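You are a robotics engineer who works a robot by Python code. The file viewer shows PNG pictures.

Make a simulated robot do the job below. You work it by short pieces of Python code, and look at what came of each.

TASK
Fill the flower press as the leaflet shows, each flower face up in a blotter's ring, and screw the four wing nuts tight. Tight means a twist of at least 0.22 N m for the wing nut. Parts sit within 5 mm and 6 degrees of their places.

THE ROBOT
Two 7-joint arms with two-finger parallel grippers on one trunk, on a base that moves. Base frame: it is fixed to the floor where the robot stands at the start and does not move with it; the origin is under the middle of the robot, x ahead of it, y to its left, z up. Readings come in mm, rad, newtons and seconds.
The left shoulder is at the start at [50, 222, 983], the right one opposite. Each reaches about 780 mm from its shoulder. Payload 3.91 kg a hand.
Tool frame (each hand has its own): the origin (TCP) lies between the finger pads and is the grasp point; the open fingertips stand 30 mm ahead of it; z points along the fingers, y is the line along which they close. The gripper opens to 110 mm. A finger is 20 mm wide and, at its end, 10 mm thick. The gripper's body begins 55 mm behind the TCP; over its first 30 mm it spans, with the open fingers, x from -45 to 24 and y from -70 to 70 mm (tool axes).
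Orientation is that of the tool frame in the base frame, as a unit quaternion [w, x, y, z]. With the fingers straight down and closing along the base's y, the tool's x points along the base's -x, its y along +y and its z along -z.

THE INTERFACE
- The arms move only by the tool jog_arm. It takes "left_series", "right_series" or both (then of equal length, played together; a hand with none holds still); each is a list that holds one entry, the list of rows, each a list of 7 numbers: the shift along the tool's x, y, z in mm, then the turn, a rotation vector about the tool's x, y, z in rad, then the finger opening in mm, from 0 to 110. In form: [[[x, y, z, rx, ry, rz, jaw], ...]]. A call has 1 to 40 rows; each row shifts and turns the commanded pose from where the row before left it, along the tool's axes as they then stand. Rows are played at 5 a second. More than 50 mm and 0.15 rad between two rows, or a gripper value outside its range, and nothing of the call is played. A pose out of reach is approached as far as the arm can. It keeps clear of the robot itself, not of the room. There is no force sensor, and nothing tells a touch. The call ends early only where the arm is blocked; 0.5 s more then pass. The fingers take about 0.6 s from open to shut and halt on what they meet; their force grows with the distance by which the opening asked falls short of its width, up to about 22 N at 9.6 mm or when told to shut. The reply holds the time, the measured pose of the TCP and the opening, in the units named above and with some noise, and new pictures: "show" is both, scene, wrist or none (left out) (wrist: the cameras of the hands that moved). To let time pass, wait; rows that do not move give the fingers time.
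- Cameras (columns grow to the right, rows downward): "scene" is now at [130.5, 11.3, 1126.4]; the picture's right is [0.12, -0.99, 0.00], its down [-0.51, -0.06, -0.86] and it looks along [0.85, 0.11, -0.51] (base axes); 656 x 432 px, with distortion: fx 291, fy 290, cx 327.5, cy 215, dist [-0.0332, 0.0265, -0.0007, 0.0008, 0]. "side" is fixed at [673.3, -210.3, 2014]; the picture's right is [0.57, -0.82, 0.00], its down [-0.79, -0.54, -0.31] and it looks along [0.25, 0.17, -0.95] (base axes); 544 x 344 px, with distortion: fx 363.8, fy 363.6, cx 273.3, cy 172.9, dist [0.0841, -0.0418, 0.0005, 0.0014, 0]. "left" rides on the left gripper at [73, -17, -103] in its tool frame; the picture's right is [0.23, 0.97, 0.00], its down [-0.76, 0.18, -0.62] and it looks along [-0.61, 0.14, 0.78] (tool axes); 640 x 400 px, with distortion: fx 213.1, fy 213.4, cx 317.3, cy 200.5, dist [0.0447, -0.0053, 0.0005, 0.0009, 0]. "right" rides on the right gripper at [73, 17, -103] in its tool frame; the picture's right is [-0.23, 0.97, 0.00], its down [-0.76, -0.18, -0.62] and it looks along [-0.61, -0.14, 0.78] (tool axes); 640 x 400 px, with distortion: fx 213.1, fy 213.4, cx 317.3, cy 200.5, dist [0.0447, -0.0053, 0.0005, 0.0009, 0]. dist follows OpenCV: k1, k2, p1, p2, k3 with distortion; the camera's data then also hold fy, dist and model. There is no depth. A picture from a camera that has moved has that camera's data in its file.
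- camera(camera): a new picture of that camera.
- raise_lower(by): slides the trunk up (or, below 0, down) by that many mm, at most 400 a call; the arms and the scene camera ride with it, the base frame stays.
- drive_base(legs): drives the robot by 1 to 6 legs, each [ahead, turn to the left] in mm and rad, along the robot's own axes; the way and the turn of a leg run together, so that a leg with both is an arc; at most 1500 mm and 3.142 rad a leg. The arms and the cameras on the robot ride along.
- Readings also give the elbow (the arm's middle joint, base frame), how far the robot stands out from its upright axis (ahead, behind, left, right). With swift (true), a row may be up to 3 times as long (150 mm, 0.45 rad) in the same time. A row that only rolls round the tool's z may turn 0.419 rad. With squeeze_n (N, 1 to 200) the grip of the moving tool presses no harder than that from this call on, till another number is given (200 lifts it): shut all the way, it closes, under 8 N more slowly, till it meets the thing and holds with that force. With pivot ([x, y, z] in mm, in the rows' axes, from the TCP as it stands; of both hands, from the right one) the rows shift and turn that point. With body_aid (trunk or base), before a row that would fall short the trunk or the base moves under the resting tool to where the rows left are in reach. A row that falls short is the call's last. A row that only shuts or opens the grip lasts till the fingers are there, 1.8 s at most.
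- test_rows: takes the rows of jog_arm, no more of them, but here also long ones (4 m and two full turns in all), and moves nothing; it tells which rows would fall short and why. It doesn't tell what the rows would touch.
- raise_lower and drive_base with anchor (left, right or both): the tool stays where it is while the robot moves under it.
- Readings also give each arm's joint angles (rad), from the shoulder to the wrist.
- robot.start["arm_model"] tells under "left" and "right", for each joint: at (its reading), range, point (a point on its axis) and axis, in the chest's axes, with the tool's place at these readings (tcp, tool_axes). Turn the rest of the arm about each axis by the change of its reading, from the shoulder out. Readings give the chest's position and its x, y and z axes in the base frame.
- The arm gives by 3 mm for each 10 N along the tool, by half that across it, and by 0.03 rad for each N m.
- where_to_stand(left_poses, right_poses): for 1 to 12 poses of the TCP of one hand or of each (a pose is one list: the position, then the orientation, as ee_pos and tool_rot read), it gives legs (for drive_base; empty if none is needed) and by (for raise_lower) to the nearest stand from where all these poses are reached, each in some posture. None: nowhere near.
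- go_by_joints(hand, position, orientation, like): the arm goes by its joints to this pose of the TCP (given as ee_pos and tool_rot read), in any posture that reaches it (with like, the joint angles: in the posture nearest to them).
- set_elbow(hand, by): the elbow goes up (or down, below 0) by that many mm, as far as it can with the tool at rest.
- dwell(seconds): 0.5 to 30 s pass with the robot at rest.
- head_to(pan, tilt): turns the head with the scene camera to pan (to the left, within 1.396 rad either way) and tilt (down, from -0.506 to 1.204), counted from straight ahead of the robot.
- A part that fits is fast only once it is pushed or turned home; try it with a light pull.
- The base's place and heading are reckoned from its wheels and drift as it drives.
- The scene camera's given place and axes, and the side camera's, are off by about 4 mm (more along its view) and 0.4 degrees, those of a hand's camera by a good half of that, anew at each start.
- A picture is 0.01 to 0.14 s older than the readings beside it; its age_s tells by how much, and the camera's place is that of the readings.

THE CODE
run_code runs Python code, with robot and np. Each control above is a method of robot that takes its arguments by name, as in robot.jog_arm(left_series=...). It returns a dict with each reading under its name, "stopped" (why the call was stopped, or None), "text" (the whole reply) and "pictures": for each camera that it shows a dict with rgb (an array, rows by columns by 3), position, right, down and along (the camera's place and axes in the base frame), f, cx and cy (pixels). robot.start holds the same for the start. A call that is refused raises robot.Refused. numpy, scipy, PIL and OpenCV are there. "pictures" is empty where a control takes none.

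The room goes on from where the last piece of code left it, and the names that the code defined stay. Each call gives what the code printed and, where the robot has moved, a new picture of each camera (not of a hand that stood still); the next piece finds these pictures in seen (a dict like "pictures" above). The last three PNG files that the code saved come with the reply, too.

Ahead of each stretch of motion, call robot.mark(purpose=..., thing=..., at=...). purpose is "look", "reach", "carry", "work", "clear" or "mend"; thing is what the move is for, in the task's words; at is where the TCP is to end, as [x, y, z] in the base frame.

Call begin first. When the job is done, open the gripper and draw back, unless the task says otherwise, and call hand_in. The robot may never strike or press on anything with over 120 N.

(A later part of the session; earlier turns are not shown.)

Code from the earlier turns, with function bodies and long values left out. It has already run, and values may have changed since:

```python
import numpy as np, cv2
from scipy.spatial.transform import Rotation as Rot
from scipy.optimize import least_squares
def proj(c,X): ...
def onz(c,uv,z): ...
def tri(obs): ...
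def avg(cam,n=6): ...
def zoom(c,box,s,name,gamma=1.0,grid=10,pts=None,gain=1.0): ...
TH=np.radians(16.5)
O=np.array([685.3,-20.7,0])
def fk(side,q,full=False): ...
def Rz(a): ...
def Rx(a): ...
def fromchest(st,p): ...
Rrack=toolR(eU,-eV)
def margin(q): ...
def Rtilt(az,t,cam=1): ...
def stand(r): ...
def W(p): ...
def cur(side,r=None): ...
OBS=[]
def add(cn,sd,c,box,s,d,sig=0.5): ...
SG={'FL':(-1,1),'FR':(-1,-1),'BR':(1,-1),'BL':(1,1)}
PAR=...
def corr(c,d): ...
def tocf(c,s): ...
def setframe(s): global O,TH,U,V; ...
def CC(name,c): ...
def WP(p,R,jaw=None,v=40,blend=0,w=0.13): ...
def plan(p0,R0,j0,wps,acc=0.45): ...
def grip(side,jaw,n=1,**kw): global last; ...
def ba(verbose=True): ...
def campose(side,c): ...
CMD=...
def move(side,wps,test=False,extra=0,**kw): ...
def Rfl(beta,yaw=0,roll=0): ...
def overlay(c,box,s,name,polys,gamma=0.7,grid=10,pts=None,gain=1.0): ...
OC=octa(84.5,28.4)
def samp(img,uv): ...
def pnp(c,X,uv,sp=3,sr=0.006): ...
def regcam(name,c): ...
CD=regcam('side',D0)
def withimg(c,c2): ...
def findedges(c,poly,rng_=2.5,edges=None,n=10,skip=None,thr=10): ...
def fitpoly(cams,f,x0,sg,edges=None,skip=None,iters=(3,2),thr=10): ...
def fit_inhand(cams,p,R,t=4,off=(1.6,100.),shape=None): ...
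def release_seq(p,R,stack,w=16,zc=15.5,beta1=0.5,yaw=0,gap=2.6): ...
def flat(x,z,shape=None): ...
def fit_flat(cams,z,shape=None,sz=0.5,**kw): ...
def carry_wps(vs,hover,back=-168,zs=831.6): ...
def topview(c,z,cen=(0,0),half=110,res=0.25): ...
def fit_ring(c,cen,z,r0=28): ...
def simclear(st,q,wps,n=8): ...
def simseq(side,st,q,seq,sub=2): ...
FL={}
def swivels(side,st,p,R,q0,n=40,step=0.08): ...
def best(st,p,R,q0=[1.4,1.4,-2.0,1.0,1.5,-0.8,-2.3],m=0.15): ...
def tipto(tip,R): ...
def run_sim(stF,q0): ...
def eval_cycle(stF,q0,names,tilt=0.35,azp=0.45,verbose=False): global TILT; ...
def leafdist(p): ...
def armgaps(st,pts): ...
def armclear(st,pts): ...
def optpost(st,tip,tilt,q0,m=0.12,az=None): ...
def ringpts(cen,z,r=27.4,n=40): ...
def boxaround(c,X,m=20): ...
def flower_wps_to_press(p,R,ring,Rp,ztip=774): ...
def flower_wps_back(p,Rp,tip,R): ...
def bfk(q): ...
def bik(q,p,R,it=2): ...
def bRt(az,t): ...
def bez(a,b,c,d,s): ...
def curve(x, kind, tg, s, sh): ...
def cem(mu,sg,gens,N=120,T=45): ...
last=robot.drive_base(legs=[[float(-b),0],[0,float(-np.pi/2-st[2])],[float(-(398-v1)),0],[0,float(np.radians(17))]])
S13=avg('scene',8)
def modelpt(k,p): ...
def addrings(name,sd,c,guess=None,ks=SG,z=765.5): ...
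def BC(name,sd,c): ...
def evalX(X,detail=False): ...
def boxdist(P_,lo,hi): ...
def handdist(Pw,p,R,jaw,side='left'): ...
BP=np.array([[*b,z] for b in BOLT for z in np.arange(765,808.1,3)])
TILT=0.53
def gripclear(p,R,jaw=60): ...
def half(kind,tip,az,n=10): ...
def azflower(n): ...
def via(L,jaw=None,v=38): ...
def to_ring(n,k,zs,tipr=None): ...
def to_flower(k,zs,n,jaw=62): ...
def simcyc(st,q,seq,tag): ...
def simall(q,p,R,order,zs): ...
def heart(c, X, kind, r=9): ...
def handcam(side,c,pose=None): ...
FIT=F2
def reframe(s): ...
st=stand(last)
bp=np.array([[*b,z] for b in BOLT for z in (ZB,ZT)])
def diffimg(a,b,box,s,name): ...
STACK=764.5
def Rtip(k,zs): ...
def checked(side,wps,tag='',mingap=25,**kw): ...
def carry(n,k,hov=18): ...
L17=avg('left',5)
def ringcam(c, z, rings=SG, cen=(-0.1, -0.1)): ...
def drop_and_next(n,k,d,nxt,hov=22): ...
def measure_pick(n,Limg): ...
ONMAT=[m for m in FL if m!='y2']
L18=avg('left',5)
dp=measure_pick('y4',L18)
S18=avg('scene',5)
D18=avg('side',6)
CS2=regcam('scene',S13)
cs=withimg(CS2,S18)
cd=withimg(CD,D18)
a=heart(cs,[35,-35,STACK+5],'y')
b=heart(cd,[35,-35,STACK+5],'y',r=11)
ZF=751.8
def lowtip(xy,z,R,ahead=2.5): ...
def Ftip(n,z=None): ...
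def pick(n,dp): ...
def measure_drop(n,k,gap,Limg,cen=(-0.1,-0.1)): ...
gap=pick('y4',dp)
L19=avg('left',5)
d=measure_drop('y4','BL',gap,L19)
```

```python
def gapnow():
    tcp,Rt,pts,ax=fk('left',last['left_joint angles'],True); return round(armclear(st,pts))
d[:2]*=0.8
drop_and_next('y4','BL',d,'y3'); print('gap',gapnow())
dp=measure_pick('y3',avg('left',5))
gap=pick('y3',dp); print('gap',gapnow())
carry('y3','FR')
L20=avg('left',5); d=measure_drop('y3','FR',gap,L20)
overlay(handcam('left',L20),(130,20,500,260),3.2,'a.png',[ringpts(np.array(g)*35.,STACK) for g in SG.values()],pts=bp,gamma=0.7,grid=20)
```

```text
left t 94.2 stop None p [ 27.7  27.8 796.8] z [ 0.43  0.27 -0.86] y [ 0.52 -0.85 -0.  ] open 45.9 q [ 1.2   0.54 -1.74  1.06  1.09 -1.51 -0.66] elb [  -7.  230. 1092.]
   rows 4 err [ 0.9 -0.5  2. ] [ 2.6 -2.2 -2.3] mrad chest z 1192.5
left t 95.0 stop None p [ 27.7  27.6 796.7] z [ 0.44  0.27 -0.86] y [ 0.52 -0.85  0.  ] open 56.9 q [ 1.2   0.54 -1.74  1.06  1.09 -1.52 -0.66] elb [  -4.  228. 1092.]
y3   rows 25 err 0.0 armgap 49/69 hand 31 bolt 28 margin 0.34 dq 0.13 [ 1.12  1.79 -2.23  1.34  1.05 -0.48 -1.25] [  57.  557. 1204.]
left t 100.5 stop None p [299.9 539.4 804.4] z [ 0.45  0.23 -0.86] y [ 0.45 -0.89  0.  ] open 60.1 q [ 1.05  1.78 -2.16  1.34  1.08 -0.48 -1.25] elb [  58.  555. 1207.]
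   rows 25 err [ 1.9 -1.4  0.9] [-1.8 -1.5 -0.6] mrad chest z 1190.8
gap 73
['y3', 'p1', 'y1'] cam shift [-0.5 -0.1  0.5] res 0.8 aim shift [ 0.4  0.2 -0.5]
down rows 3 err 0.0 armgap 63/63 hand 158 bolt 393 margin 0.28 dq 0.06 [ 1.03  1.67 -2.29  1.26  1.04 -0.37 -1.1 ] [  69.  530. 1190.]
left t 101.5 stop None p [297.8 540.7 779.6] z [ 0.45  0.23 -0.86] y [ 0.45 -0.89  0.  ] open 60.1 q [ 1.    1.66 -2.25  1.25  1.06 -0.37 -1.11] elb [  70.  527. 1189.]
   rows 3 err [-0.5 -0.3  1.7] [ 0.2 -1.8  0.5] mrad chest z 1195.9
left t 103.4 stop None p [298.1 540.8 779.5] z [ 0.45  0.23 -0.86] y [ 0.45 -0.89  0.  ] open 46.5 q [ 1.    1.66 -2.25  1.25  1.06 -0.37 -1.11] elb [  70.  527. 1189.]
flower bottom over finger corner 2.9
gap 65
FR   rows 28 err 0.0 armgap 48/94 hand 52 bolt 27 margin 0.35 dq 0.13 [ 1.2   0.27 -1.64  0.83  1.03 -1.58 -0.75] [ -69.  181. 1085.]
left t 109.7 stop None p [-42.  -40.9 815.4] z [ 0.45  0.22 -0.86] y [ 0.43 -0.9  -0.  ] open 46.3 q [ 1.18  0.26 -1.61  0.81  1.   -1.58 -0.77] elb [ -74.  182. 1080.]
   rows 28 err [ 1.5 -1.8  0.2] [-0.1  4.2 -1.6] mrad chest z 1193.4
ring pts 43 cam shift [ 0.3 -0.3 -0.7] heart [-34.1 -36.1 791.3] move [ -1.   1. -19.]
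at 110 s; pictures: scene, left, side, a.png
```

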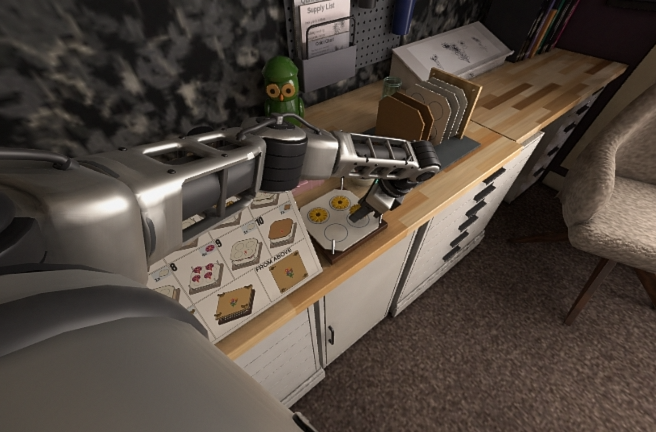

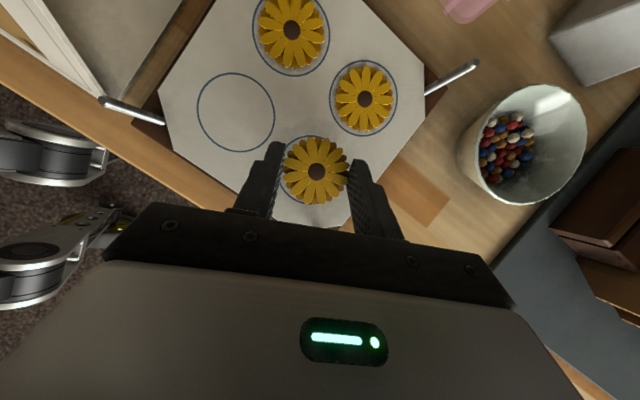

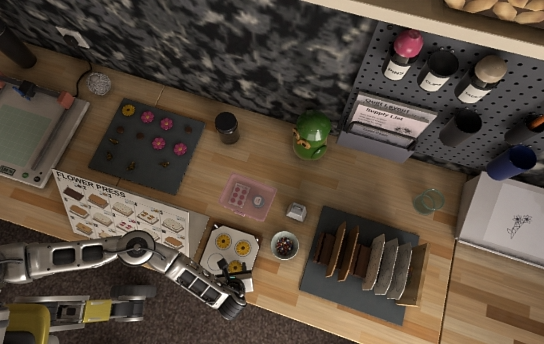

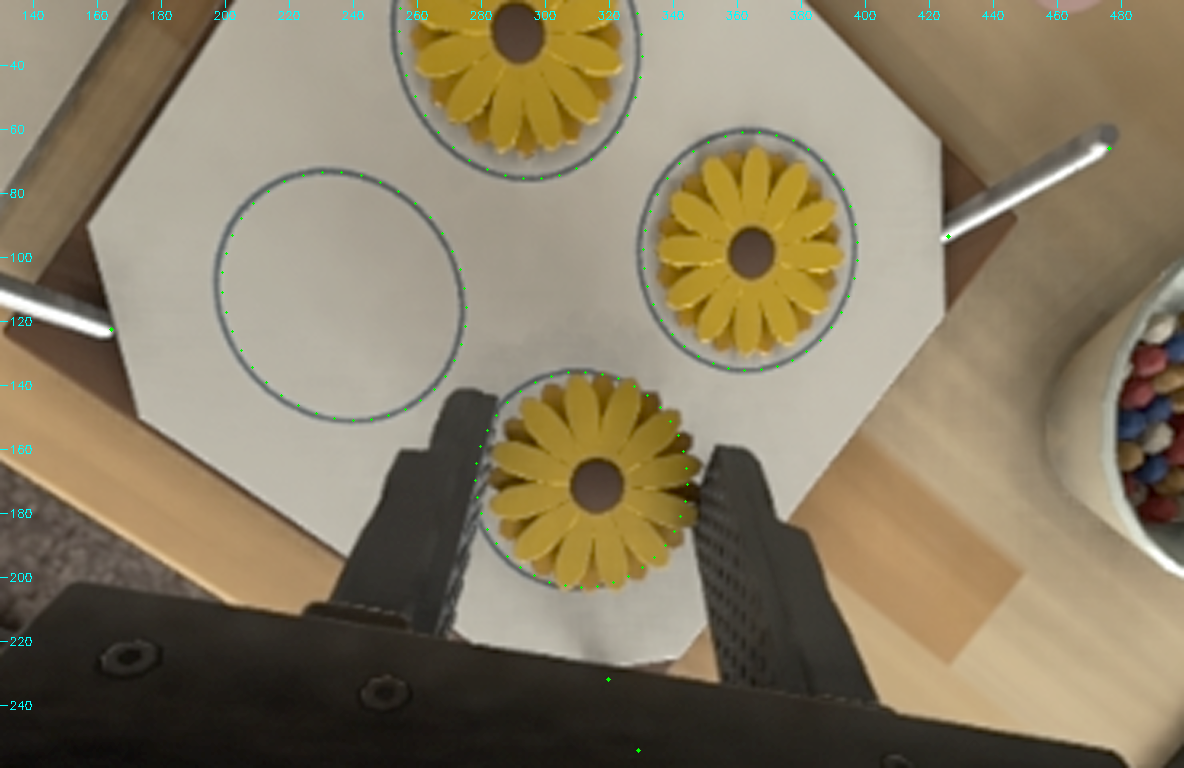

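```python
drop_and_next('y3','FR',d,'y1'); print('gap',gapnow())
dp=measure_pick('y1',avg('left',5))
Rf=Rtilt(azflower('y1'),TILT); pf=tipto(Ftip('y1'),Rf)+dp
simcyc(st,last['left_joint angles'],plan(*CMD['left'],60,[WP(pf,Rf,v=10)]),'down')
```

```text
left t 111.1 stop None p [-44.5 -38.8 796.6] z [ 0.46  0.22 -0.86] y [ 0.43 -0.9  -0.  ] open 46.3 q [ 1.15  0.22 -1.61  0.74  0.98 -1.55 -0.78] elb [ -83.  180. 1073.]
   rows 4 err [-0.4 -0.3  0.4] [ 0.8 -0.7 -3.3] mrad chest z 1193.5
left t 111.8 stop None p [-44.8 -38.8 796.6] z [ 0.46  0.22 -0.86] y [ 0.43 -0.9   0.  ] open 57.0 q [ 1.15  0.23 -1.61  0.74  0.98 -1.55 -0.78] elb [ -83.  180. 1073.]
y1   rows 28 err 0.0 armgap 46/83 hand 51 bolt 24 margin 0.34 dq 0.32 [ 0.77  1.49 -2.14  0.75  2.24 -0.35 -2.22] [  79.  491. 1158.]
left t 117.8 stop None p [381.5 553.  803. ] z [ 0.46  0.22 -0.86] y [ 0.43 -0.9   0.  ] open 59.8 q [ 0.68  1.49 -2.03  0.75  2.23 -0.35 -2.22] elb [  80.  498. 1157.]
   rows 28 err [-0.7  2.4 -0.5] [-1.1  0.2 -3.1] mrad chest z 1192.9
gap 82
['y1'] cam shift [-1.4  2.4 -0.3] res 0.2 aim shift [ 1.5 -2.5  0.3]
down rows 3 err 0.0 armgap 55/55 hand 233 bolt 440 margin 0.41 dq 0.09 [ 0.55  1.38 -2.    0.6   2.45 -0.35 -2.36] [  76.  479. 1127.]
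at 118 s; pictures: scene, left, side
```

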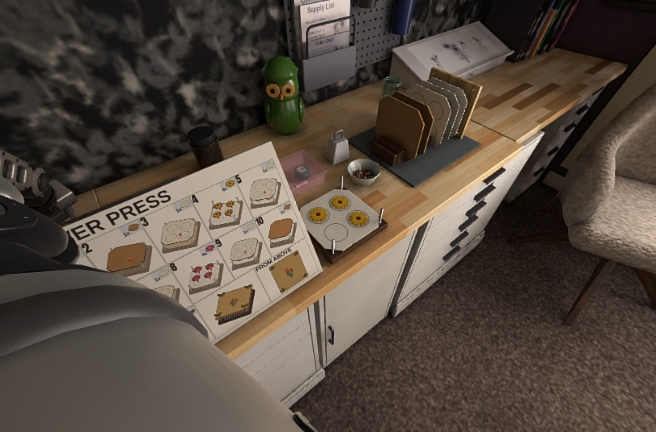

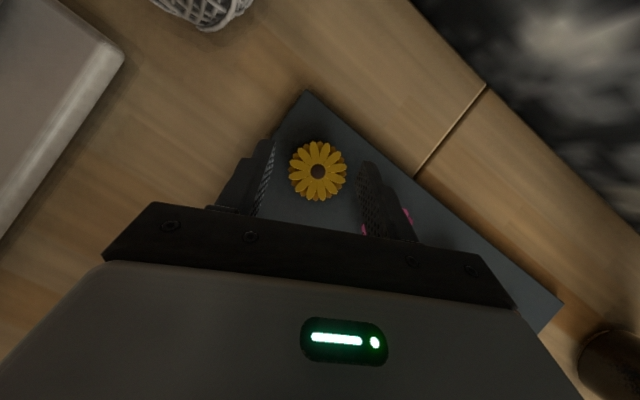

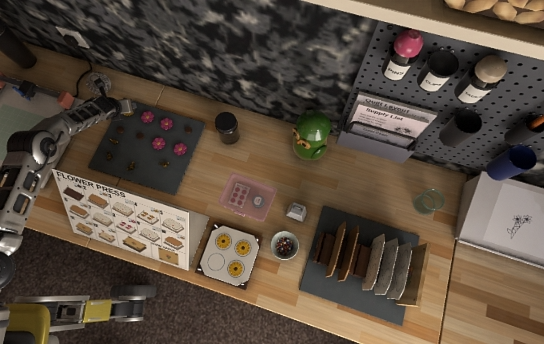

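```python
gap=pick('y1',dp); print('gap',gapnow())
carry('y1','FL')
L21=avg('left',5); d=measure_drop('y1','FL',gap,L21)
overlay(handcam('left',L21),(130,20,500,260),3.2,'a.png',[ringpts(np.array(g)*35.,STACK) for g in SG.values()],pts=bp,gamma=0.7,grid=20)
p,R=CMD['left']; print('bolt gap at drop',handdist(BP,p+d,R,57).min()-3)
```

```text
down rows 3 err 0.0 armgap 55/55 hand 233 bolt 440 margin 0.41 dq 0.09 [ 0.55  1.38 -2.    0.6   2.45 -0.35 -2.36] [  76.  479. 1127.]
left t 118.8 stop None p [383.7 548.6 777.4] z [ 0.45  0.22 -0.86] y [ 0.43 -0.9   0.  ] open 60.0 q [ 0.53  1.38 -1.97  0.59  2.45 -0.36 -2.37] elb [  74.  480. 1125.]
   rows 3 err [-0.   0.5 -1.4] [-1.8  2.  -1.1] mrad chest z 1192.9
left t 120.2 stop None p [383.7 548.7 777.4] z [ 0.46  0.22 -0.86] y [ 0.43 -0.9  -0.  ] open 46.1 q [ 0.53  1.38 -1.98  0.59  2.45 -0.35 -2.35] elb [  74.  480. 1125.]
flower bottom over finger corner 3.8
gap 54
FL   rows 29 err 0.0 armgap 47/59 hand 55 bolt 37 margin 0.14 dq 0.37 [ 1.1   0.4  -1.42  0.91  1.14 -1.8  -0.2 ] [ -39.  210. 1069.]
left t 126.5 stop None p [-38.   24.1 814.5] z [ 0.21  0.47 -0.86] y [ 0.91 -0.41 -0.  ] open 46.1 q [ 1.11  0.38 -1.43  0.86  1.15 -1.79 -0.22] elb [ -43.  207. 1069.]
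   rows 29 err [ 0.9 -2.2 -0.7] [ 4.9  0.8 -2.1] mrad chest z 1193.3
Traceback (most recent call last):
  File "code58", line 15, in ringcam
    s=least_squares(lambda y:np.r_[(np.linalg.norm(onz(corr(c,y*sg),uv,z)[:,:2]-ce,axis=1)-27.4)/0.25,y],np.zeros(6),loss='cauchy')
  File "code58", line 15, in <lambda>
    s=least_squares(lambda y:np.r_[(np.linalg.norm(onz(corr(c,y*sg),uv,z)[:,:2]-ce,axis=1)-27.4)/0.25,y],np.zeros(6),loss='cauchy')
                                                   ~~~^^^^^^^^^^^^^^^^^^^
  File "code2", line 19, in onz
    d=ray(c,uv); t=(z-c['position'][2])/d[:,2]
  File "code2", line 15, in ray
    n=cv2.undistortPointsIter(uv,camK(c),np.array(c['dist'],float),None,None,(cv2.TERM_CRITERIA_COUNT|cv2.TERM_CRITERIA_EPS,100,1e-9)).reshape(-1,2)
      ~~~~~~~~~~~~~~~~~~~~~~~^^^^^^^^^^^^^^^^^^^^^^^^^^^^^^^^^^^^^^^^^^^^^^^^^^^^^^^^^^^^^^^^^^^^^^^^^^^^^^^^^^^^^^^^^^^^^^^^^^^^^^^^^
cv2.error: OpenCV(4.12.0) /io/opencv/modules/calib3d/src/undistort.dispatch.cpp:347: error: (-215:Assertion failed) CV_IS_MAT(_src) && CV_IS_MAT(_dst) && (_src->rows == 1 || _src->cols == 1) && (_dst->rows == 1 || _dst->cols == 1) && _src->cols + _src->rows - 1 == _dst->rows + _dst->cols - 1 && (CV_MAT_TYPE(_src->type) == CV_32FC2 || CV_MAT_TYPE(_src->type) == CV_64FC2) && (CV_MAT_TYPE(_dst->type) == CV_32FC2 || CV_MAT_TYPE(_dst->type) == CV_64FC2) in function 'cvUndistortPointsInternal'
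at 126 s; pictures: scene, left, side
```

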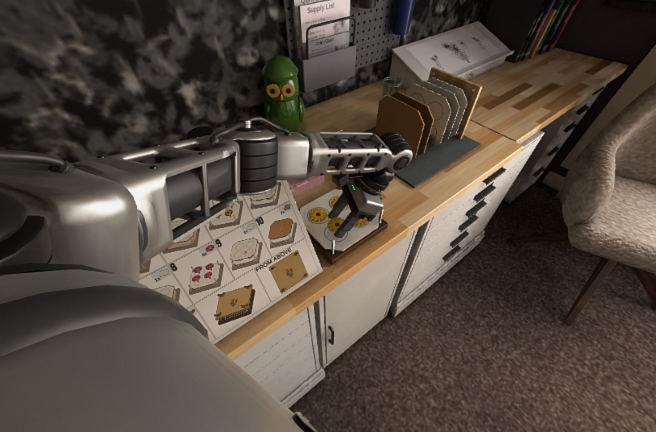

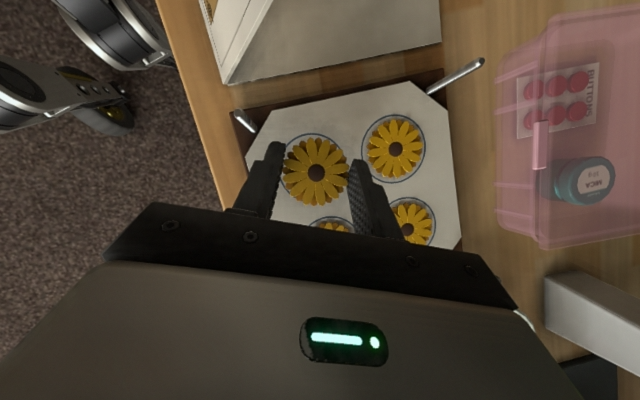

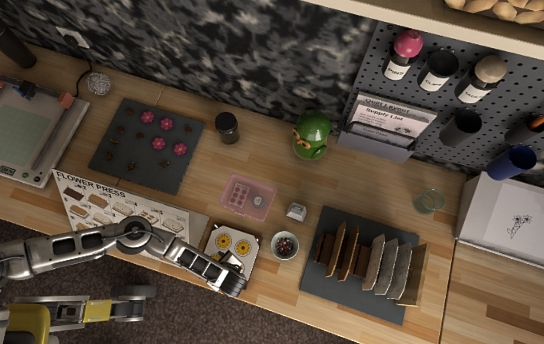

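```python
def ringcam(c,z,rings=SG,cen=(-0.1,-0.1)):
    for rg in (3.0,2.0):
        pts=[]
        for g in rings.values():
            ce=np.array(g)*35.+cen
            for t in np.linspace(0,2*np.pi,48,endpoint=False):
                rr=np.arange(27.4-rg,27.4+rg,0.1); X=np.c_[ce[0]+rr*np.cos(t),ce[1]+rr*np.sin(t),np.full(len(rr),z)]; uv=proj(c,X)
                if uv.min()<2 or uv[:,0].max()>637 or uv[:,1].max()>397: continue
                col=samp(c['rgb'],uv); pr=col.mean(1); e=np.r_[col[:2],col[-2:]]; bg=e.mean()
                if bg<70 or np.ptp(e.mean(1))>0.2*bg or np.ptp(e,axis=1).max()>0.25*bg or pr.min()>0.85*bg: continue
                w=np.clip(bg-pr-0.4*(bg-pr.min()),0,None); pts.append((ce,(uv*w[:,None]).sum(0)/w.sum()))
        if len(pts)<5: continue
        ce=np.array([p[0] for p in pts]); uv=np.array([p[1] for p in pts]); sg=np.array([2,2,2,.003,.003,.003])
        s=least_squares(lambda y:np.r_[(np.linalg.norm(onz(corr(c,y*sg),uv,z)[:,:2]-ce,axis=1)-27.4)/0.25,y],np.zeros(6),loss='cauchy')
        c=corr(c,s.x*sg)
    return c,len(pts)
d=measure_drop('y1','FL',gap,L21)
overlay(ringcam(handcam('left',L21),STACK)[0],(200,40,500,260),3.8,'a.png',[ringpts(np.array(g)*35.,STACK) for g in SG.values()],pts=bp,gamma=0.7,grid=20)
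p,R=CMD['left']; print('bolt gap at drop',handdist(BP,p+d,R,57).min()-3)
simcyc(st,last['left_joint angles'],plan(*CMD['left'],57,[WP(p+d,R,v=10)]),'down')
```

```text
ring pts 37 cam shift [-0.1 -1.2 -0.8] heart [-35.6  32.5 791.8] move [  0.5   2.4 -18.7]
bolt gap at drop 9.447440728186292
down rows 3 err 0.0 armgap 61/62 hand 57 bolt 9 margin 0.23 dq 0.02 [ 1.08  0.37 -1.44  0.85  1.14 -1.75 -0.22] [ -46.  209. 1062.]
at 126 s; pictures: a.png
```

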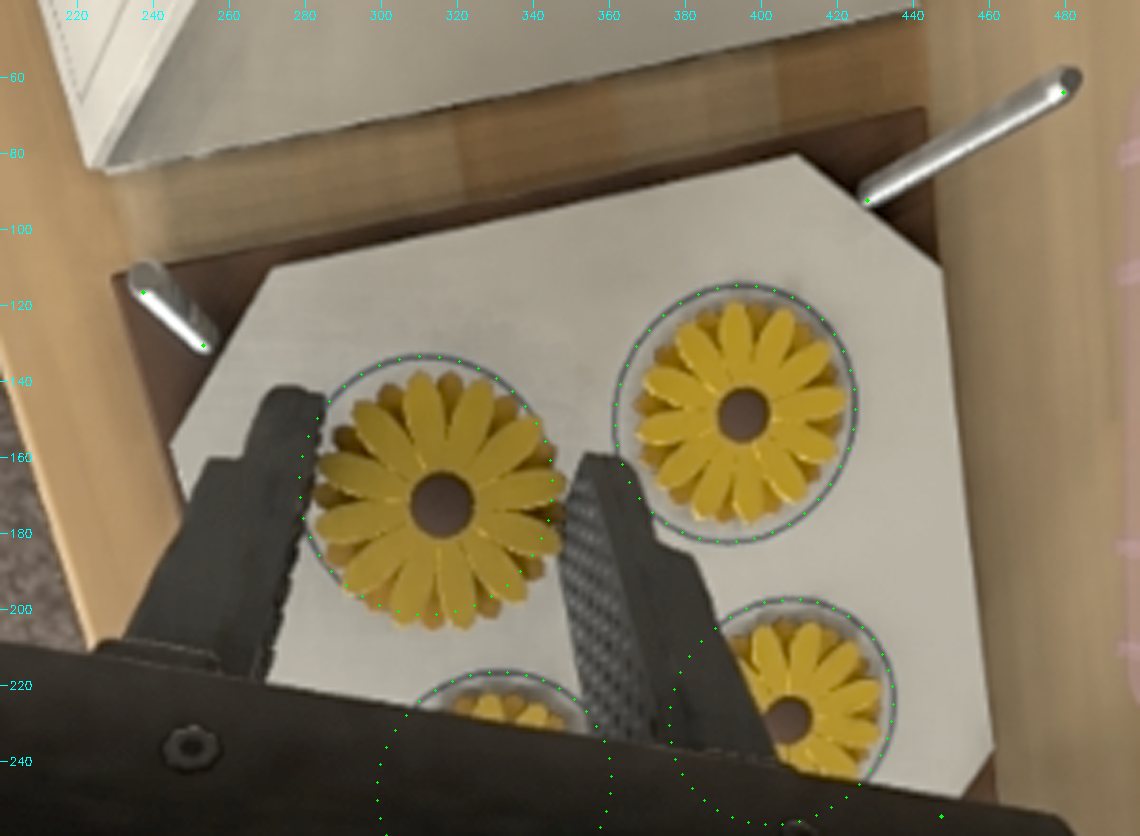

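```python
drop_and_next('y1','FL',d,None)
p,R=CMD['left']
def travel_wps(p,R,k):
    return [WP(p+[0,0,55],R,v=15,blend=15),WP([20,-20,950],Rtilt(0.6,0.6),blend=60),WP([90,40,1090],Rtilt(0.2,0.65),blend=50),WP([110,150,1135],Rtilt(0.0,0.65),60)]
simcyc(st,last['left_joint angles'],plan(p,R,57,travel_wps(p,R,'FL')),'up')
```

```text
left t 127.5 stop None p [-38.1  26.5 796.5] z [ 0.2   0.47 -0.86] y [ 0.91 -0.41 -0.  ] open 46.1 q [ 1.08  0.36 -1.44  0.82  1.13 -1.75 -0.24] elb [ -51.  208. 1062.]
   rows 3 err [ 0.1 -1.7  0.1] [ 2.8  2.4 -1.2] mrad chest z 1193.3
left t 128.3 stop None p [-38.   26.7 796.3] z [ 0.21  0.46 -0.86] y [ 0.91 -0.41 -0.  ] open 57.2 q [ 1.08  0.36 -1.44  0.82  1.13 -1.75 -0.24] elb [ -51.  208. 1062.]
up   rows 17 err 0.0 armgap 56/152 hand 57 bolt 9 margin 0.00 dq 0.15 [ 1.79  1.3  -1.5   2.    1.09 -2.   -1.38] [  89.  414. 1217.]
at 128 s; pictures: scene, left, side
```

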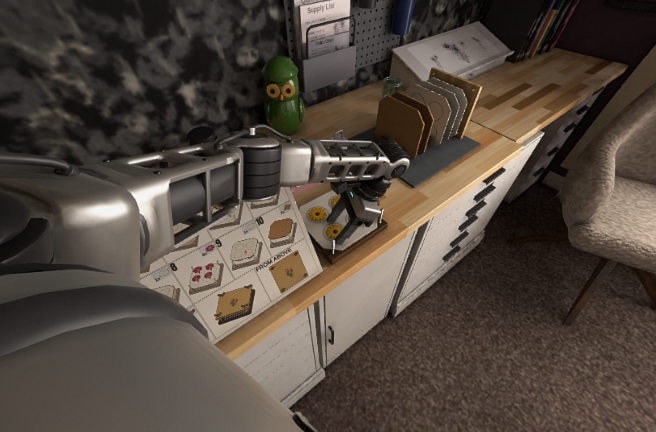

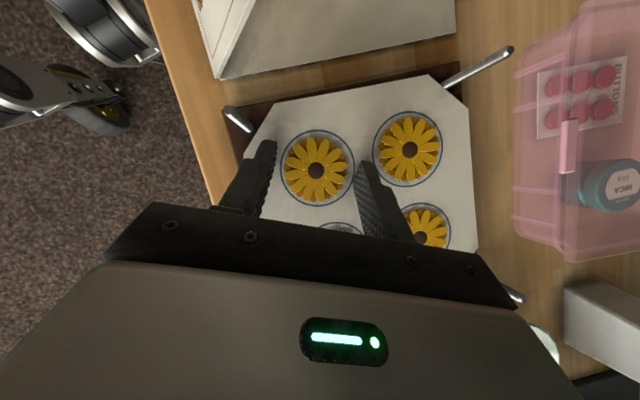

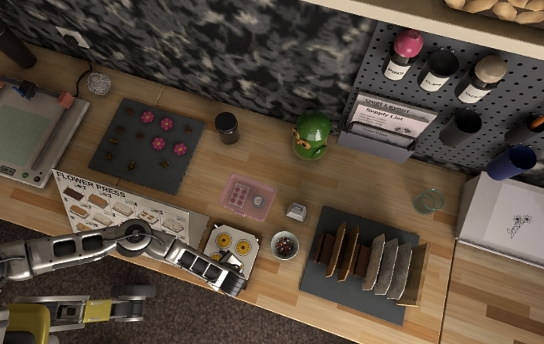

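```python
def travel_wps(p,R,k=None):
    return [WP(p+[0,0,55],R,v=15,blend=15),WP([40,-20,940],Rtilt(0.5,0.6),blend=60),WP([140,50,1060],Rtilt(0.0,0.7),blend=50),WP([170,160,1115],Rtilt(-0.2,0.72),60)]
robot.mark(purpose='clear',thing='yellow flowers in their rings',at=W([170,160,1115]))
checked('left',travel_wps(*CMD['left']),'up')
S22=avg('scene',6); D22=avg('side',8); cs=withimg(CS2,S22); cd=withimg(CD,D22)
for k,g in SG.items():
    X=[g[0]*35,g[1]*35,STACK+4]; print(k,tri([(cs,heart(cs,X,'y')),(cd,heart(cd,X,'y',r=11))]))
overlay(cs,(275,163,393,271),8,'a.png',[])
```

```text
up   rows 18 err 0.0 armgap 56/139 hand 55 bolt 9 margin 0.12 dq 0.14 [ 1.73  1.48 -1.52  1.98  0.94 -1.72 -1.69] [  86.  466. 1203.]
left t 132.5 stop None p [ 170.5  160.  1114.2] z [ 0.65 -0.13 -0.75] y [-0.2  -0.98  0.  ] open 59.3 q [ 1.72  1.47 -1.51  1.98  0.94 -1.71 -1.69] elb [  86.  466. 1202.]
   rows 18 err [ 0.5 -0.  -0.8] [-0.5 -1.9 -0.6] mrad chest z 1194.0
FL (array([-33.48,  35.9 , 769.76]), [array([-0.1, -0. ]), array([0. , 0.1])])
FR (array([-33.49, -34.31, 769.69]), [array([-0., -0.]), array([0., 0.])])
BR (array([ 36.59, -35.25, 769.64]), [array([-0., -0.]), array([0., 0.])])
BL (array([ 38.22,  34.87, 770.13]), [array([-0.1, -0. ]), array([0. , 0.1])])
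at 133 s; pictures: scene, left, side, a.png
```

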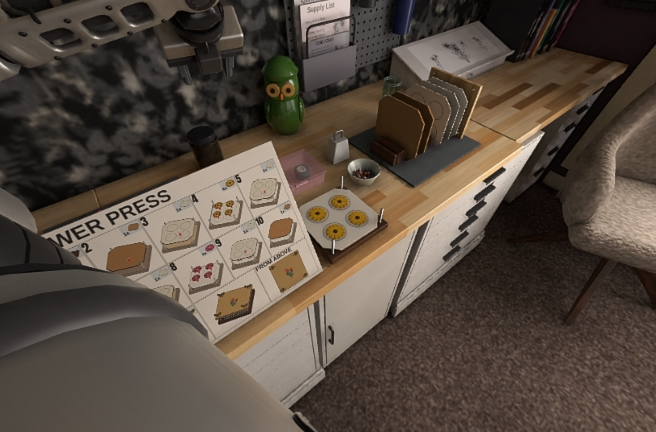

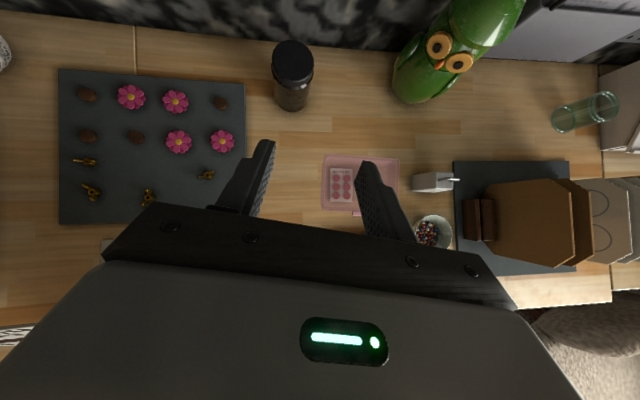

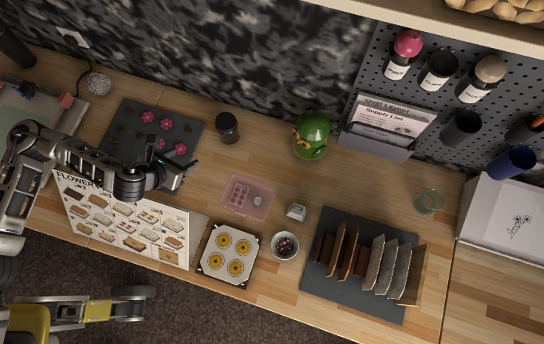

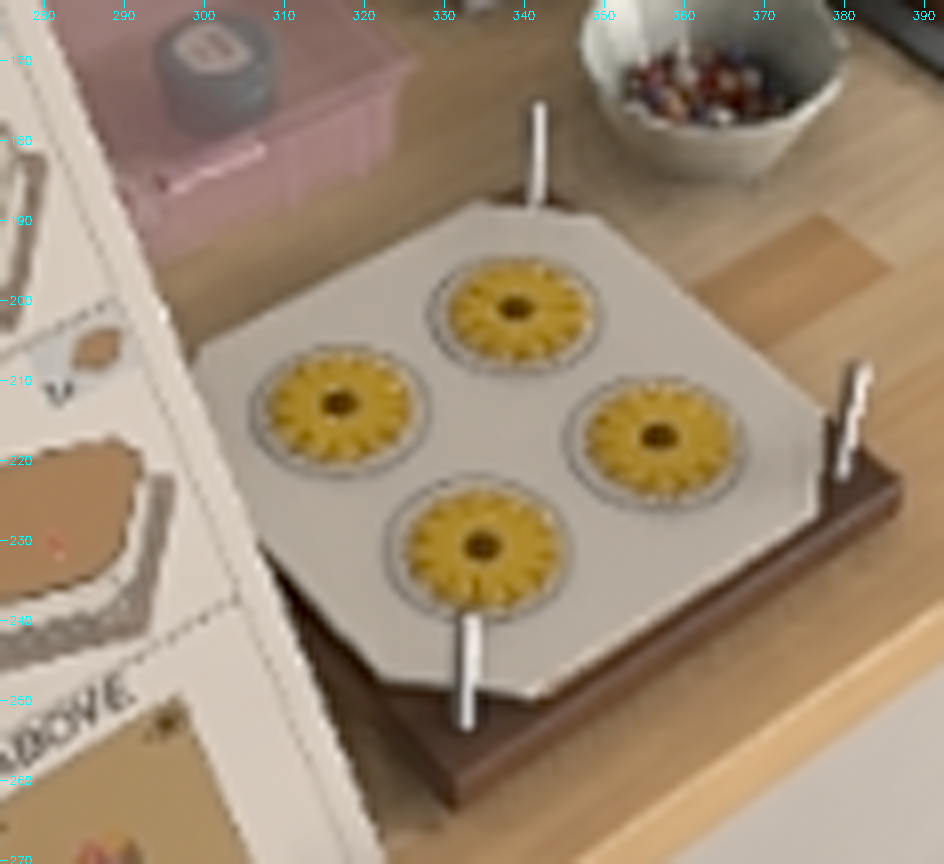

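```python
for nm,(a,b) in dict(before=(S18,D18),after=(S22,D22)).items():
    print(nm); x=fit_flat([withimg(CS2,a),withimg(CD,b)],STACK+0.6,edges=[[0,3,4,5,6,7],list(range(8))])
Ls=seen['left']
diffimg(S18,S22,(285,170,393,271),6,'a.png'); diffimg(D18,D22,(185,210,275,300),7,'b.png')
```

```text
before
scene u,v [-0.47 -2.64] yaw deg 0.06 size 1.03 z 765.13 med px 0.08
side u,v [ 0.75 -2.39] yaw deg -0.08 size 0.67 z 765.11 med px 0.07
all u,v [ 0.34 -2.51] yaw deg -0.18 size 0.93 z 764.7 med px 0.13
after
scene u,v [ 2.08 -0.99] yaw deg -1.03 size 1.33 z 765.14 med px 0.08
side u,v [ 2.6  -0.24] yaw deg -0.91 size 0.86 z 765.11 med px 0.09
all u,v [ 2.4  -0.42] yaw deg -1.09 size 1.03 z 765.45 med px 0.12
at 133 s; pictures: a.png, b.png
```

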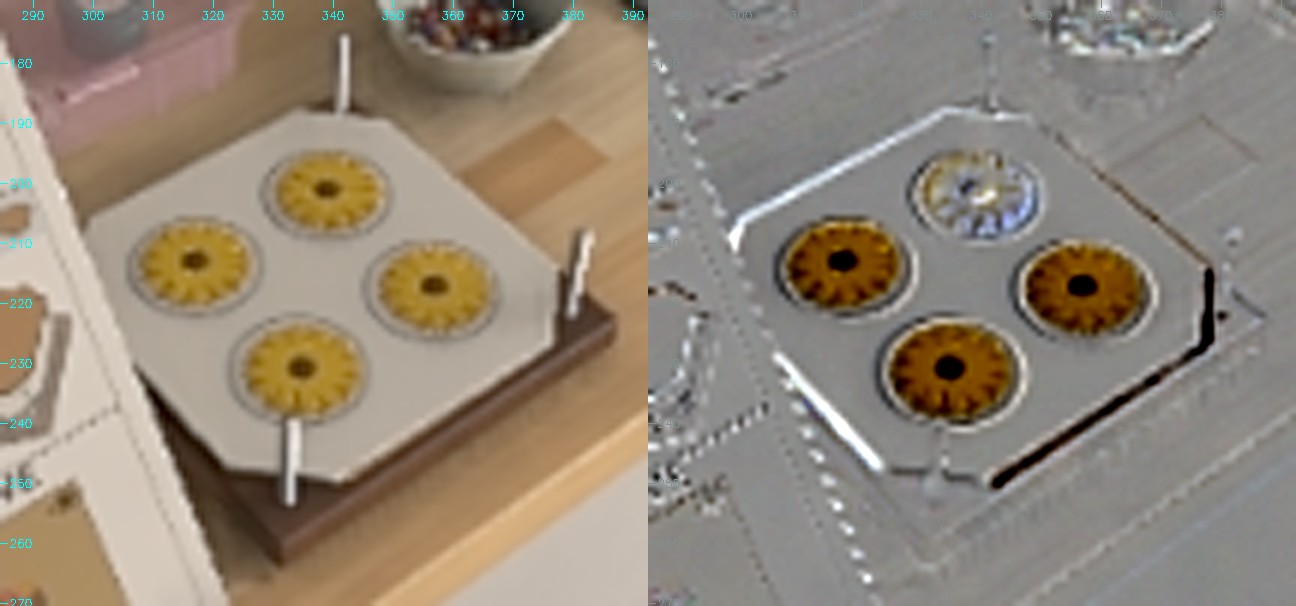

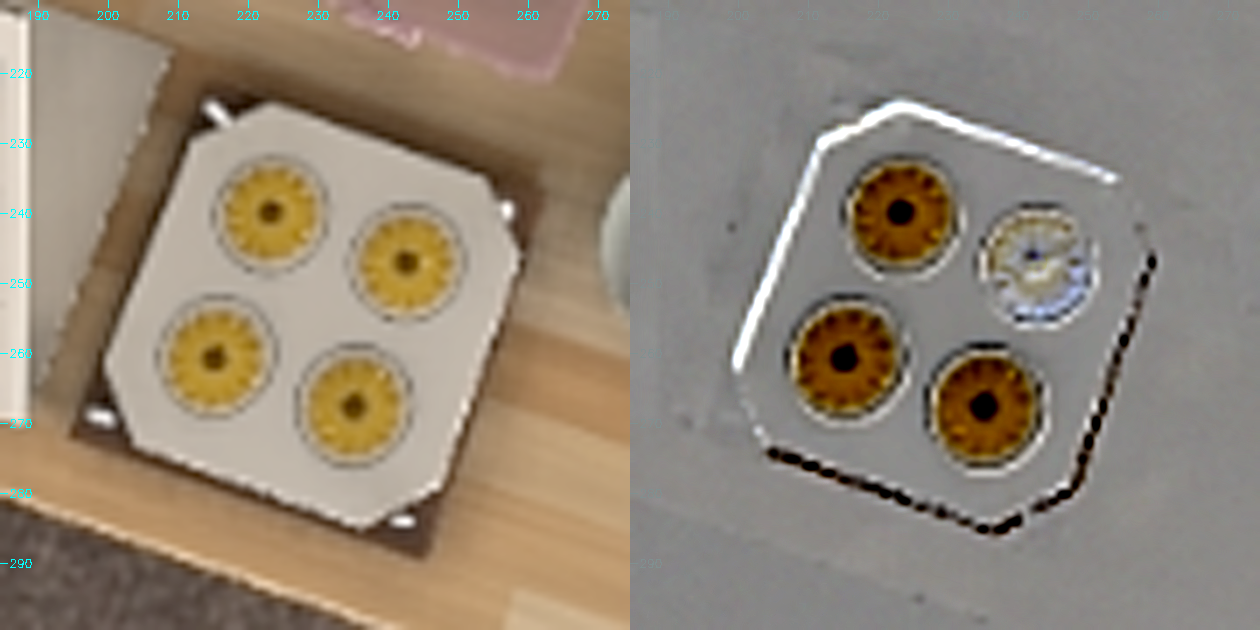

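```python
def carry_over(vs,hover,zs=831.6,top=1014):
    return [WP([16,vs,zs+50],Rrack,v=22,blend=10),WP([0,vs,top],Rrack,blend=12),WP([-25,vs+70,top],Rx(0.4)@Rrack,blend=30),WP([-65,max(vs+150,-215),985],Rx(1.1)@Rrack,blend=50),WP([-99,-15,880],Rfl(0.0,roll=-0.05),blend=25),WP(hover,Rfl(0.03),v=20)]
def to_rack(vs,zs=831.6,ut=17,jaw=20):
    return [WP([-135,-20,835],Rfl(0.3),blend=25),WP([-110,max(vs+150,-260),838],Rx(0.35)@Rrack,jaw,blend=40),WP([-45,vs,zs],Rrack,jaw,blend=25),WP([ut,vs,zs],Rrack,jaw,v=15)]
def simR(st,q,seq,tag):
    o=simseq('right',st,q,seq,1); wr=np.array([k[2][5] for k in o]); dq=np.abs(np.diff([q]+[k[0] for k in o],axis=0)).max()
    print(f'{tag:6s} rows {len(seq)} err {max(k[1] for k in o):.1f} margin {min(margin(k[0]) for k in o):.2f} dq {dq:.2f} wrist r {np.linalg.norm(wr[:,:2],axis=1).min():.0f}',o[-1][0],fromchest(st,o[-1][2][3]).round()); return o[-1][0]
for s2 in [(-530,-30,np.radians(-5),1194),(-520,-40,np.radians(-2),1194)]:
    q=np.array(last['right_joint angles']); p,R=fk('right',q); p=fromchest(s2,p);R=Rz(s2[2])@R; print(s2,p)
    first=True
    for vs in (-444,-324,-484,-570):
        q=simR(s2,q,plan(p,R,20,to_rack(vs)[2:] if first else to_rack(vs)),'rack'); first=False
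        q=simR(s2,q,plan(np.array([17,vs,831.6]),Rrack,0,carry_over(vs,[-99,2,832])+[WP([-97.6,2,795],Rfl(0.117))]),'press')
        sq=release_seq(np.array([-97.6,2,795]),Rfl(0.117),770); q=simR(s2,q,sq,'rel'); p,R=sq[-1][:2]
```

```text
(-530, -30, np.float64(-0.08726646259971647), 1194) [-104.06 -344.31  938.19]
rack   rows 10 err 0.0 margin 0.54 dq 0.18 wrist r 420 [ 0.56  0.81 -1.19  1.08 -1.69 -0.68 -0.25] [-396. -469. 1013.]
press  rows 26 err 0.0 margin 0.38 dq 0.18 wrist r 242 [ 0.24 -0.02 -1.23  1.21 -1.35 -1.06  0.22] [-421. -237.  907.]
rel    rows 10 err 0.0 margin 0.36 dq 0.18 wrist r 245 [ 0.14 -0.01 -1.08  1.54 -0.85 -1.1  -0.35] [-447. -238.  901.]
rack   rows 21 err 0.0 margin 0.41 dq 0.11 wrist r 215 [ 0.53  0.68 -1.22  1.29 -1.37 -0.75 -0.74] [-386. -440.  989.]
press  rows 26 err 0.0 margin 0.37 dq 0.15 wrist r 242 [ 0.22 -0.03 -1.19  1.21 -1.38 -1.04  0.21] [-426. -235.  906.]
rel    rows 10 err 0.0 margin 0.35 dq 0.19 wrist r 245 [ 0.11 -0.03 -1.04  1.54 -0.87 -1.07 -0.38] [-454. -233.  900.]
rack   rows 23 err 0.0 margin 0.39 dq 0.11 wrist r 215 [ 0.59  0.83 -1.21  0.95 -1.84 -0.68 -0.04] [-393. -472. 1018.]
press  rows 27 err 0.0 margin 0.38 dq 0.18 wrist r 242 [ 0.24 -0.02 -1.23  1.21 -1.34 -1.07  0.22] [-420. -238.  907.]
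rel    rows 10 err 0.0 margin 0.37 dq 0.18 wrist r 245 [ 0.15 -0.01 -1.09  1.54 -0.85 -1.11 -0.35] [-445. -240.  901.]
rack   rows 25 err 0.0 margin 0.40 dq 0.16 wrist r 215 [ 0.73  0.73 -1.41  0.44 -2.09 -0.85  0.48] [-356. -452. 1021.]
press  rows 28 err 0.0 margin 0.41 dq 0.18 wrist r 242 [ 0.33  0.   -1.36  1.21 -1.23 -1.16  0.25] [-398. -246.  914.]
rel    rows 10 err 0.0 margin 0.41 dq 0.16 wrist r 245 [ 0.26  0.04 -1.22  1.54 -0.76 -1.2  -0.25] [-415. -256.  908.]
(-520, -40, np.float64(-0.03490658503988659), 1194) [ -78.19 -331.58  938.19]
rack   rows 10 err 0.0 margin 0.54 dq 0.15 wrist r 418 [ 0.47  0.9  -1.16  1.2  -1.6  -0.73 -0.34] [-387. -489. 1020.]
press  rows 26 err 0.0 margin 0.34 dq 0.15 wrist r 233 [ 0.23 -0.   -1.25  1.24 -1.33 -1.14  0.22] [-402. -247.  906.]
rel    rows 10 err 0.0 margin 0.39 dq 0.16 wrist r 237 [ 0.14  0.01 -1.11  1.57 -0.86 -1.17 -0.3 ] [-426. -251.  900.]
rack   rows 21 err 0.0 margin 0.43 dq 0.10 wrist r 206 [ 0.5   0.76 -1.24  1.38 -1.3  -0.84 -0.78] [-369. -458.  996.]
press  rows 26 err 0.0 margin 0.37 dq 0.13 wrist r 233 [ 0.23 -0.   -1.24  1.24 -1.33 -1.13  0.21] [-404. -246.  906.]
rel    rows 10 err 0.0 margin 0.39 dq 0.17 wrist r 237 [ 0.13  0.01 -1.1   1.57 -0.87 -1.16 -0.31] [-428. -250.  900.]
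rack   rows 23 err 0.0 margin 0.43 dq 0.10 wrist r 205 [ 0.52  0.93 -1.23  1.09 -1.69 -0.75 -0.15] [-383. -494. 1030.]
press  rows 27 err 0.0 margin 0.34 dq 0.13 wrist r 233 [ 0.27  0.01 -1.31  1.24 -1.28 -1.18  0.23] [-393. -250.  908.]
rel    rows 10 err 0.0 margin 0.41 dq 0.15 wrist r 237 [ 0.19  0.03 -1.17  1.57 -0.82 -1.21 -0.26] [-413. -258.  903.]
rack   rows 25 err 0.0 margin 0.46 dq 0.14 wrist r 205 [ 0.66  0.89 -1.42  0.7  -1.89 -0.84  0.3 ] [-360. -487. 1036.]
press  rows 28 err 0.0 margin 0.34 dq 0.15 wrist r 233 [ 0.36  0.03 -1.44  1.24 -1.15 -1.27  0.26] [-369. -256.  916.]
rel    rows 10 err 0.0 margin 0.43 dq 0.15 wrist r 237 [ 0.31  0.08 -1.31  1.57 -0.72 -1.31 -0.16] [-381. -271.  912.]
at 133 s; pictures: none, as the robot has not moved
```

```python
def drive_to(tg,reverse=False):
    global last
    s=stand(last); d=np.array(tg[:2])-s[:2]; a=np.arctan2(d[1],d[0])+(np.pi if reverse else 0); wrap=lambda x:(x+np.pi)%(2*np.pi)-np.pi
    legs=[[0,float(wrap(a-s[2]))],[float(np.linalg.norm(d))*(-1 if reverse else 1),0],[0,float(wrap(tg[2]-a))]]; print(legs)
    last=robot.drive_base(legs=legs); print(last['stopped'],np.round(stand(last),3),last['time_s'])
robot.mark(purpose='reach',thing='second blotter',at=W([17,-444.3,831.6]))
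drive_to((-545,-12,np.radians(-5)))
last=robot.head_to(pan=-0.1,tilt=0.8)
S23=avg('scene',8); R23=avg('right',6)
c=CC('scene',S23); bx=boxaround(c,bp,22); print(bx)
overlay(c,bx,7,'a.png',[],pts=bp)
sp=np.array([[116.2+a,v,831.6+b] for v in FIT['sv'][[1,2,4,5,6]] for a,b in OC[[0,1,2,3]]])
overlay(CC('right',R23),(240,0,560,220),4,'b.png',[],pts=sp,grid=20)
```

```text
[[0, -0.5632852205740821], [427.5582919525834, 0], [0, 1.7388873363455657]]
None [-547.61   -4.87   -0.07 1193.5 ] 140.8
(231, 191, 347, 306)
at 142 s; pictures: scene, right, left, side, a.png, b.png
```

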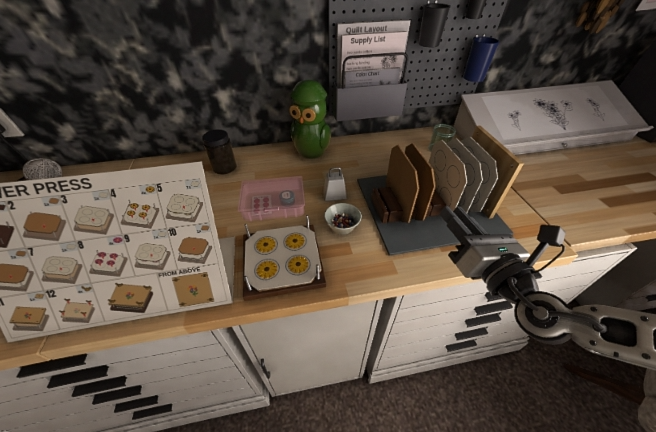

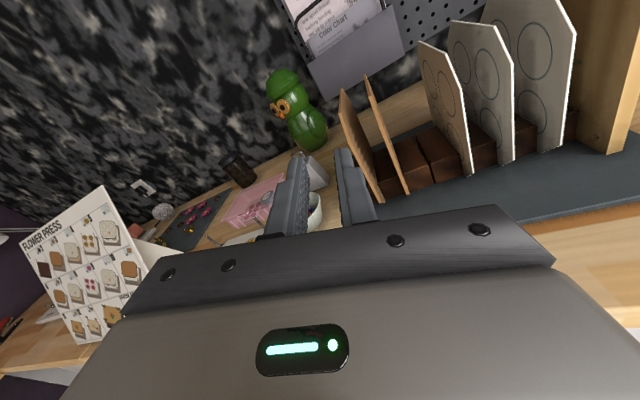

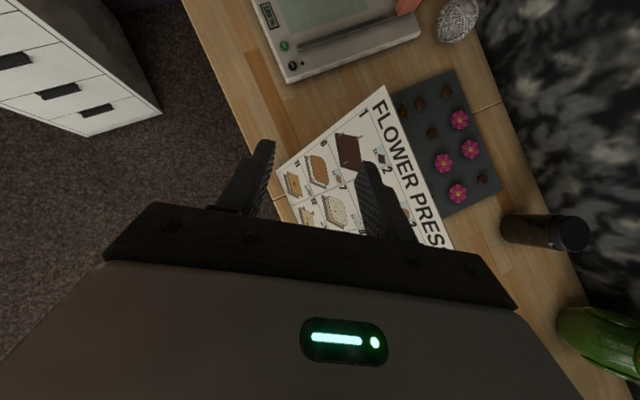

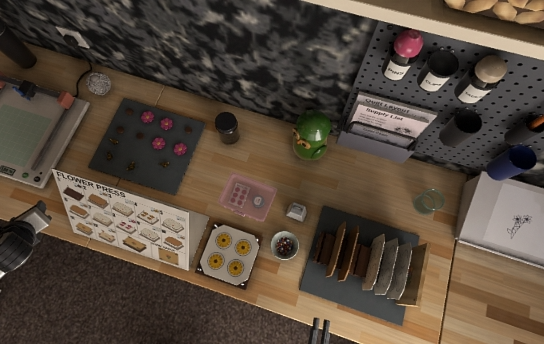

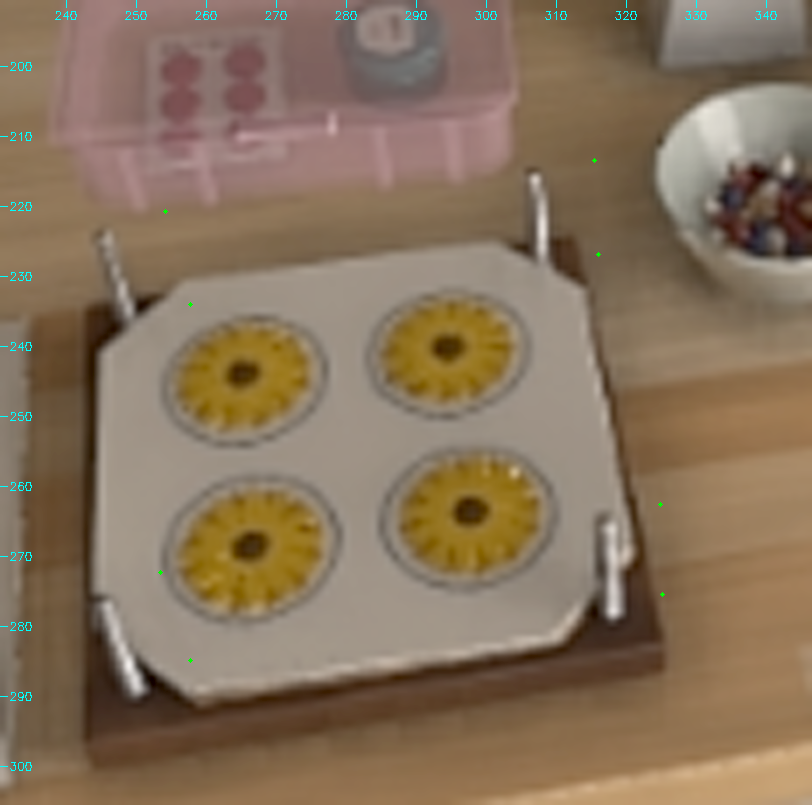

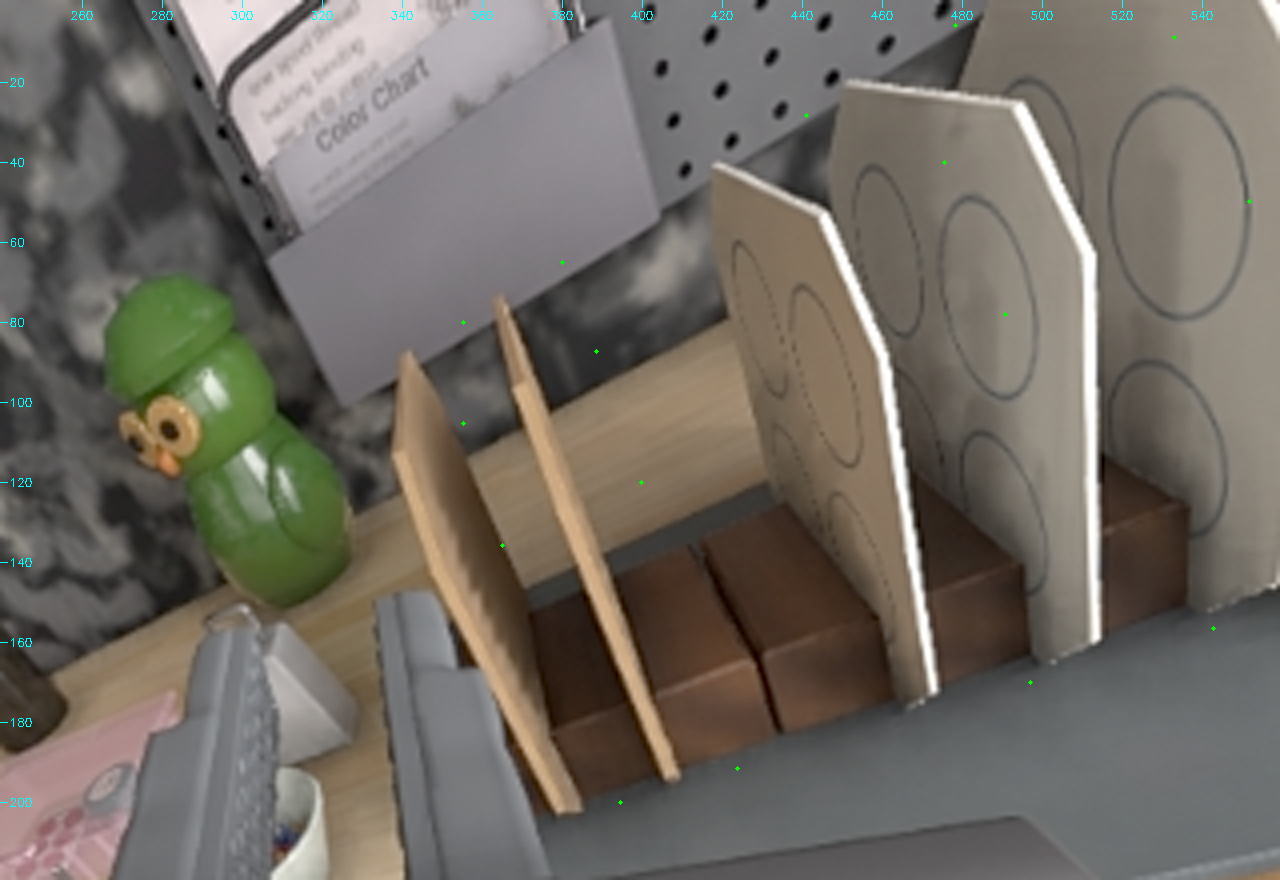

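```python
def register(sd):
    groups={}
    for o in OBS:
        if o[1]==sd: groups.setdefault(id(o[2]),[]).append(o)
    G=list(groups.values()); s0=np.array([O[0],O[1],TH]); sv=np.array([.7,.7,.7,.0015,.0015,.0015])
    def res(y):
        s=s0+y[:3]*[50,50,.1]; out=[]
        for i,g in enumerate(G):
            cc=tocf(corr(g[0][2],FIT[g[0][0]]+y[3+6*i:9+6*i]*sv),s)
            out.append(((proj(cc,[modelpt(o[3],FIT) for o in g])-[o[4] for o in g])/np.array([o[5] for o in g])[:,None]).ravel())
        return np.r_[np.concatenate(out),y]
    s=least_squares(res,np.zeros(3+6*len(G)),loss='soft_l1',f_scale=2); x=s0+s.x[:3]*[50,50,.1]
    FIT['st%s'%sd]=x; PAR['st%s'%sd]=(x.copy(),[50,50,.1]); setframe(x); print('stand frame',x.round(4).tolist(),'rms',np.sqrt(np.mean(s.fun**2)).round(2),'max',np.abs(s.fun).max().round(1),'view shifts',(s.x[3:].reshape(-1,6)[:,:3]*.7).round(1).tolist())
    print('stand',np.round(stand(last),3))
def initcmd(side,img):
    a,b=cur(side),campose(side,img); CMD[side]=(0.5*(a[0]+b[0]),Rot.from_matrix([a[1],b[1]]).mean().as_matrix()); print(side,CMD[side][0])
add('scene',3,S23,(231,191),7,dict(tFL=(103,603),bFL=(137,690),tFR=(610,519),bFR=(614,612),tBR=(535,177),tBL=(104,236),cFL=(87,740),cFR=(662,640),cBR=(575,236),cBL=(86,310)))
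add('right',3,R23,(240,0),4,{'s13':(407,353),'s12':(399,453),'s10':(568,808),'s23':(500,298),'s22':(520,385),'s20':(671,776),'s43':(718,165),'s42':(823,215),'s41':(884,357),'s40':(935,692),'s53':(848,84),'s52':(1019,105),'s51':(1090,257),'s50':(1095,638),'s57':(1045,662)},0.8)
register(3); st=stand(last); initcmd('right',R23); CS3=regcam('scene',S23)
overlay(CC('right',R23),(240,0,560,220),4,'b.png',[],pts=sp,grid=20)
for k,g in SG.items(): print(k,onz(CS3,heart(CS3,[g[0]*35,g[1]*35,769.5],'y'),769.5))
```

```text
stand frame [682.0458, -16.607, 0.2848] rms 0.52 max 1.7 view shifts [[-0.2, -0.1, -0.1], [0.1, -0.2, -0.3]]
stand [-543.01   -6.39   -0.1  1193.5 ]
right [-120.93 -326.23  937.3 ]
FL [-34.82  35.47 769.5 ]
FR [-35.1  -34.84 769.5 ]
BR [ 34.77 -35.86 769.5 ]
BL [ 36.98  34.4  769.5 ]
at 142 s; pictures: b.png
```

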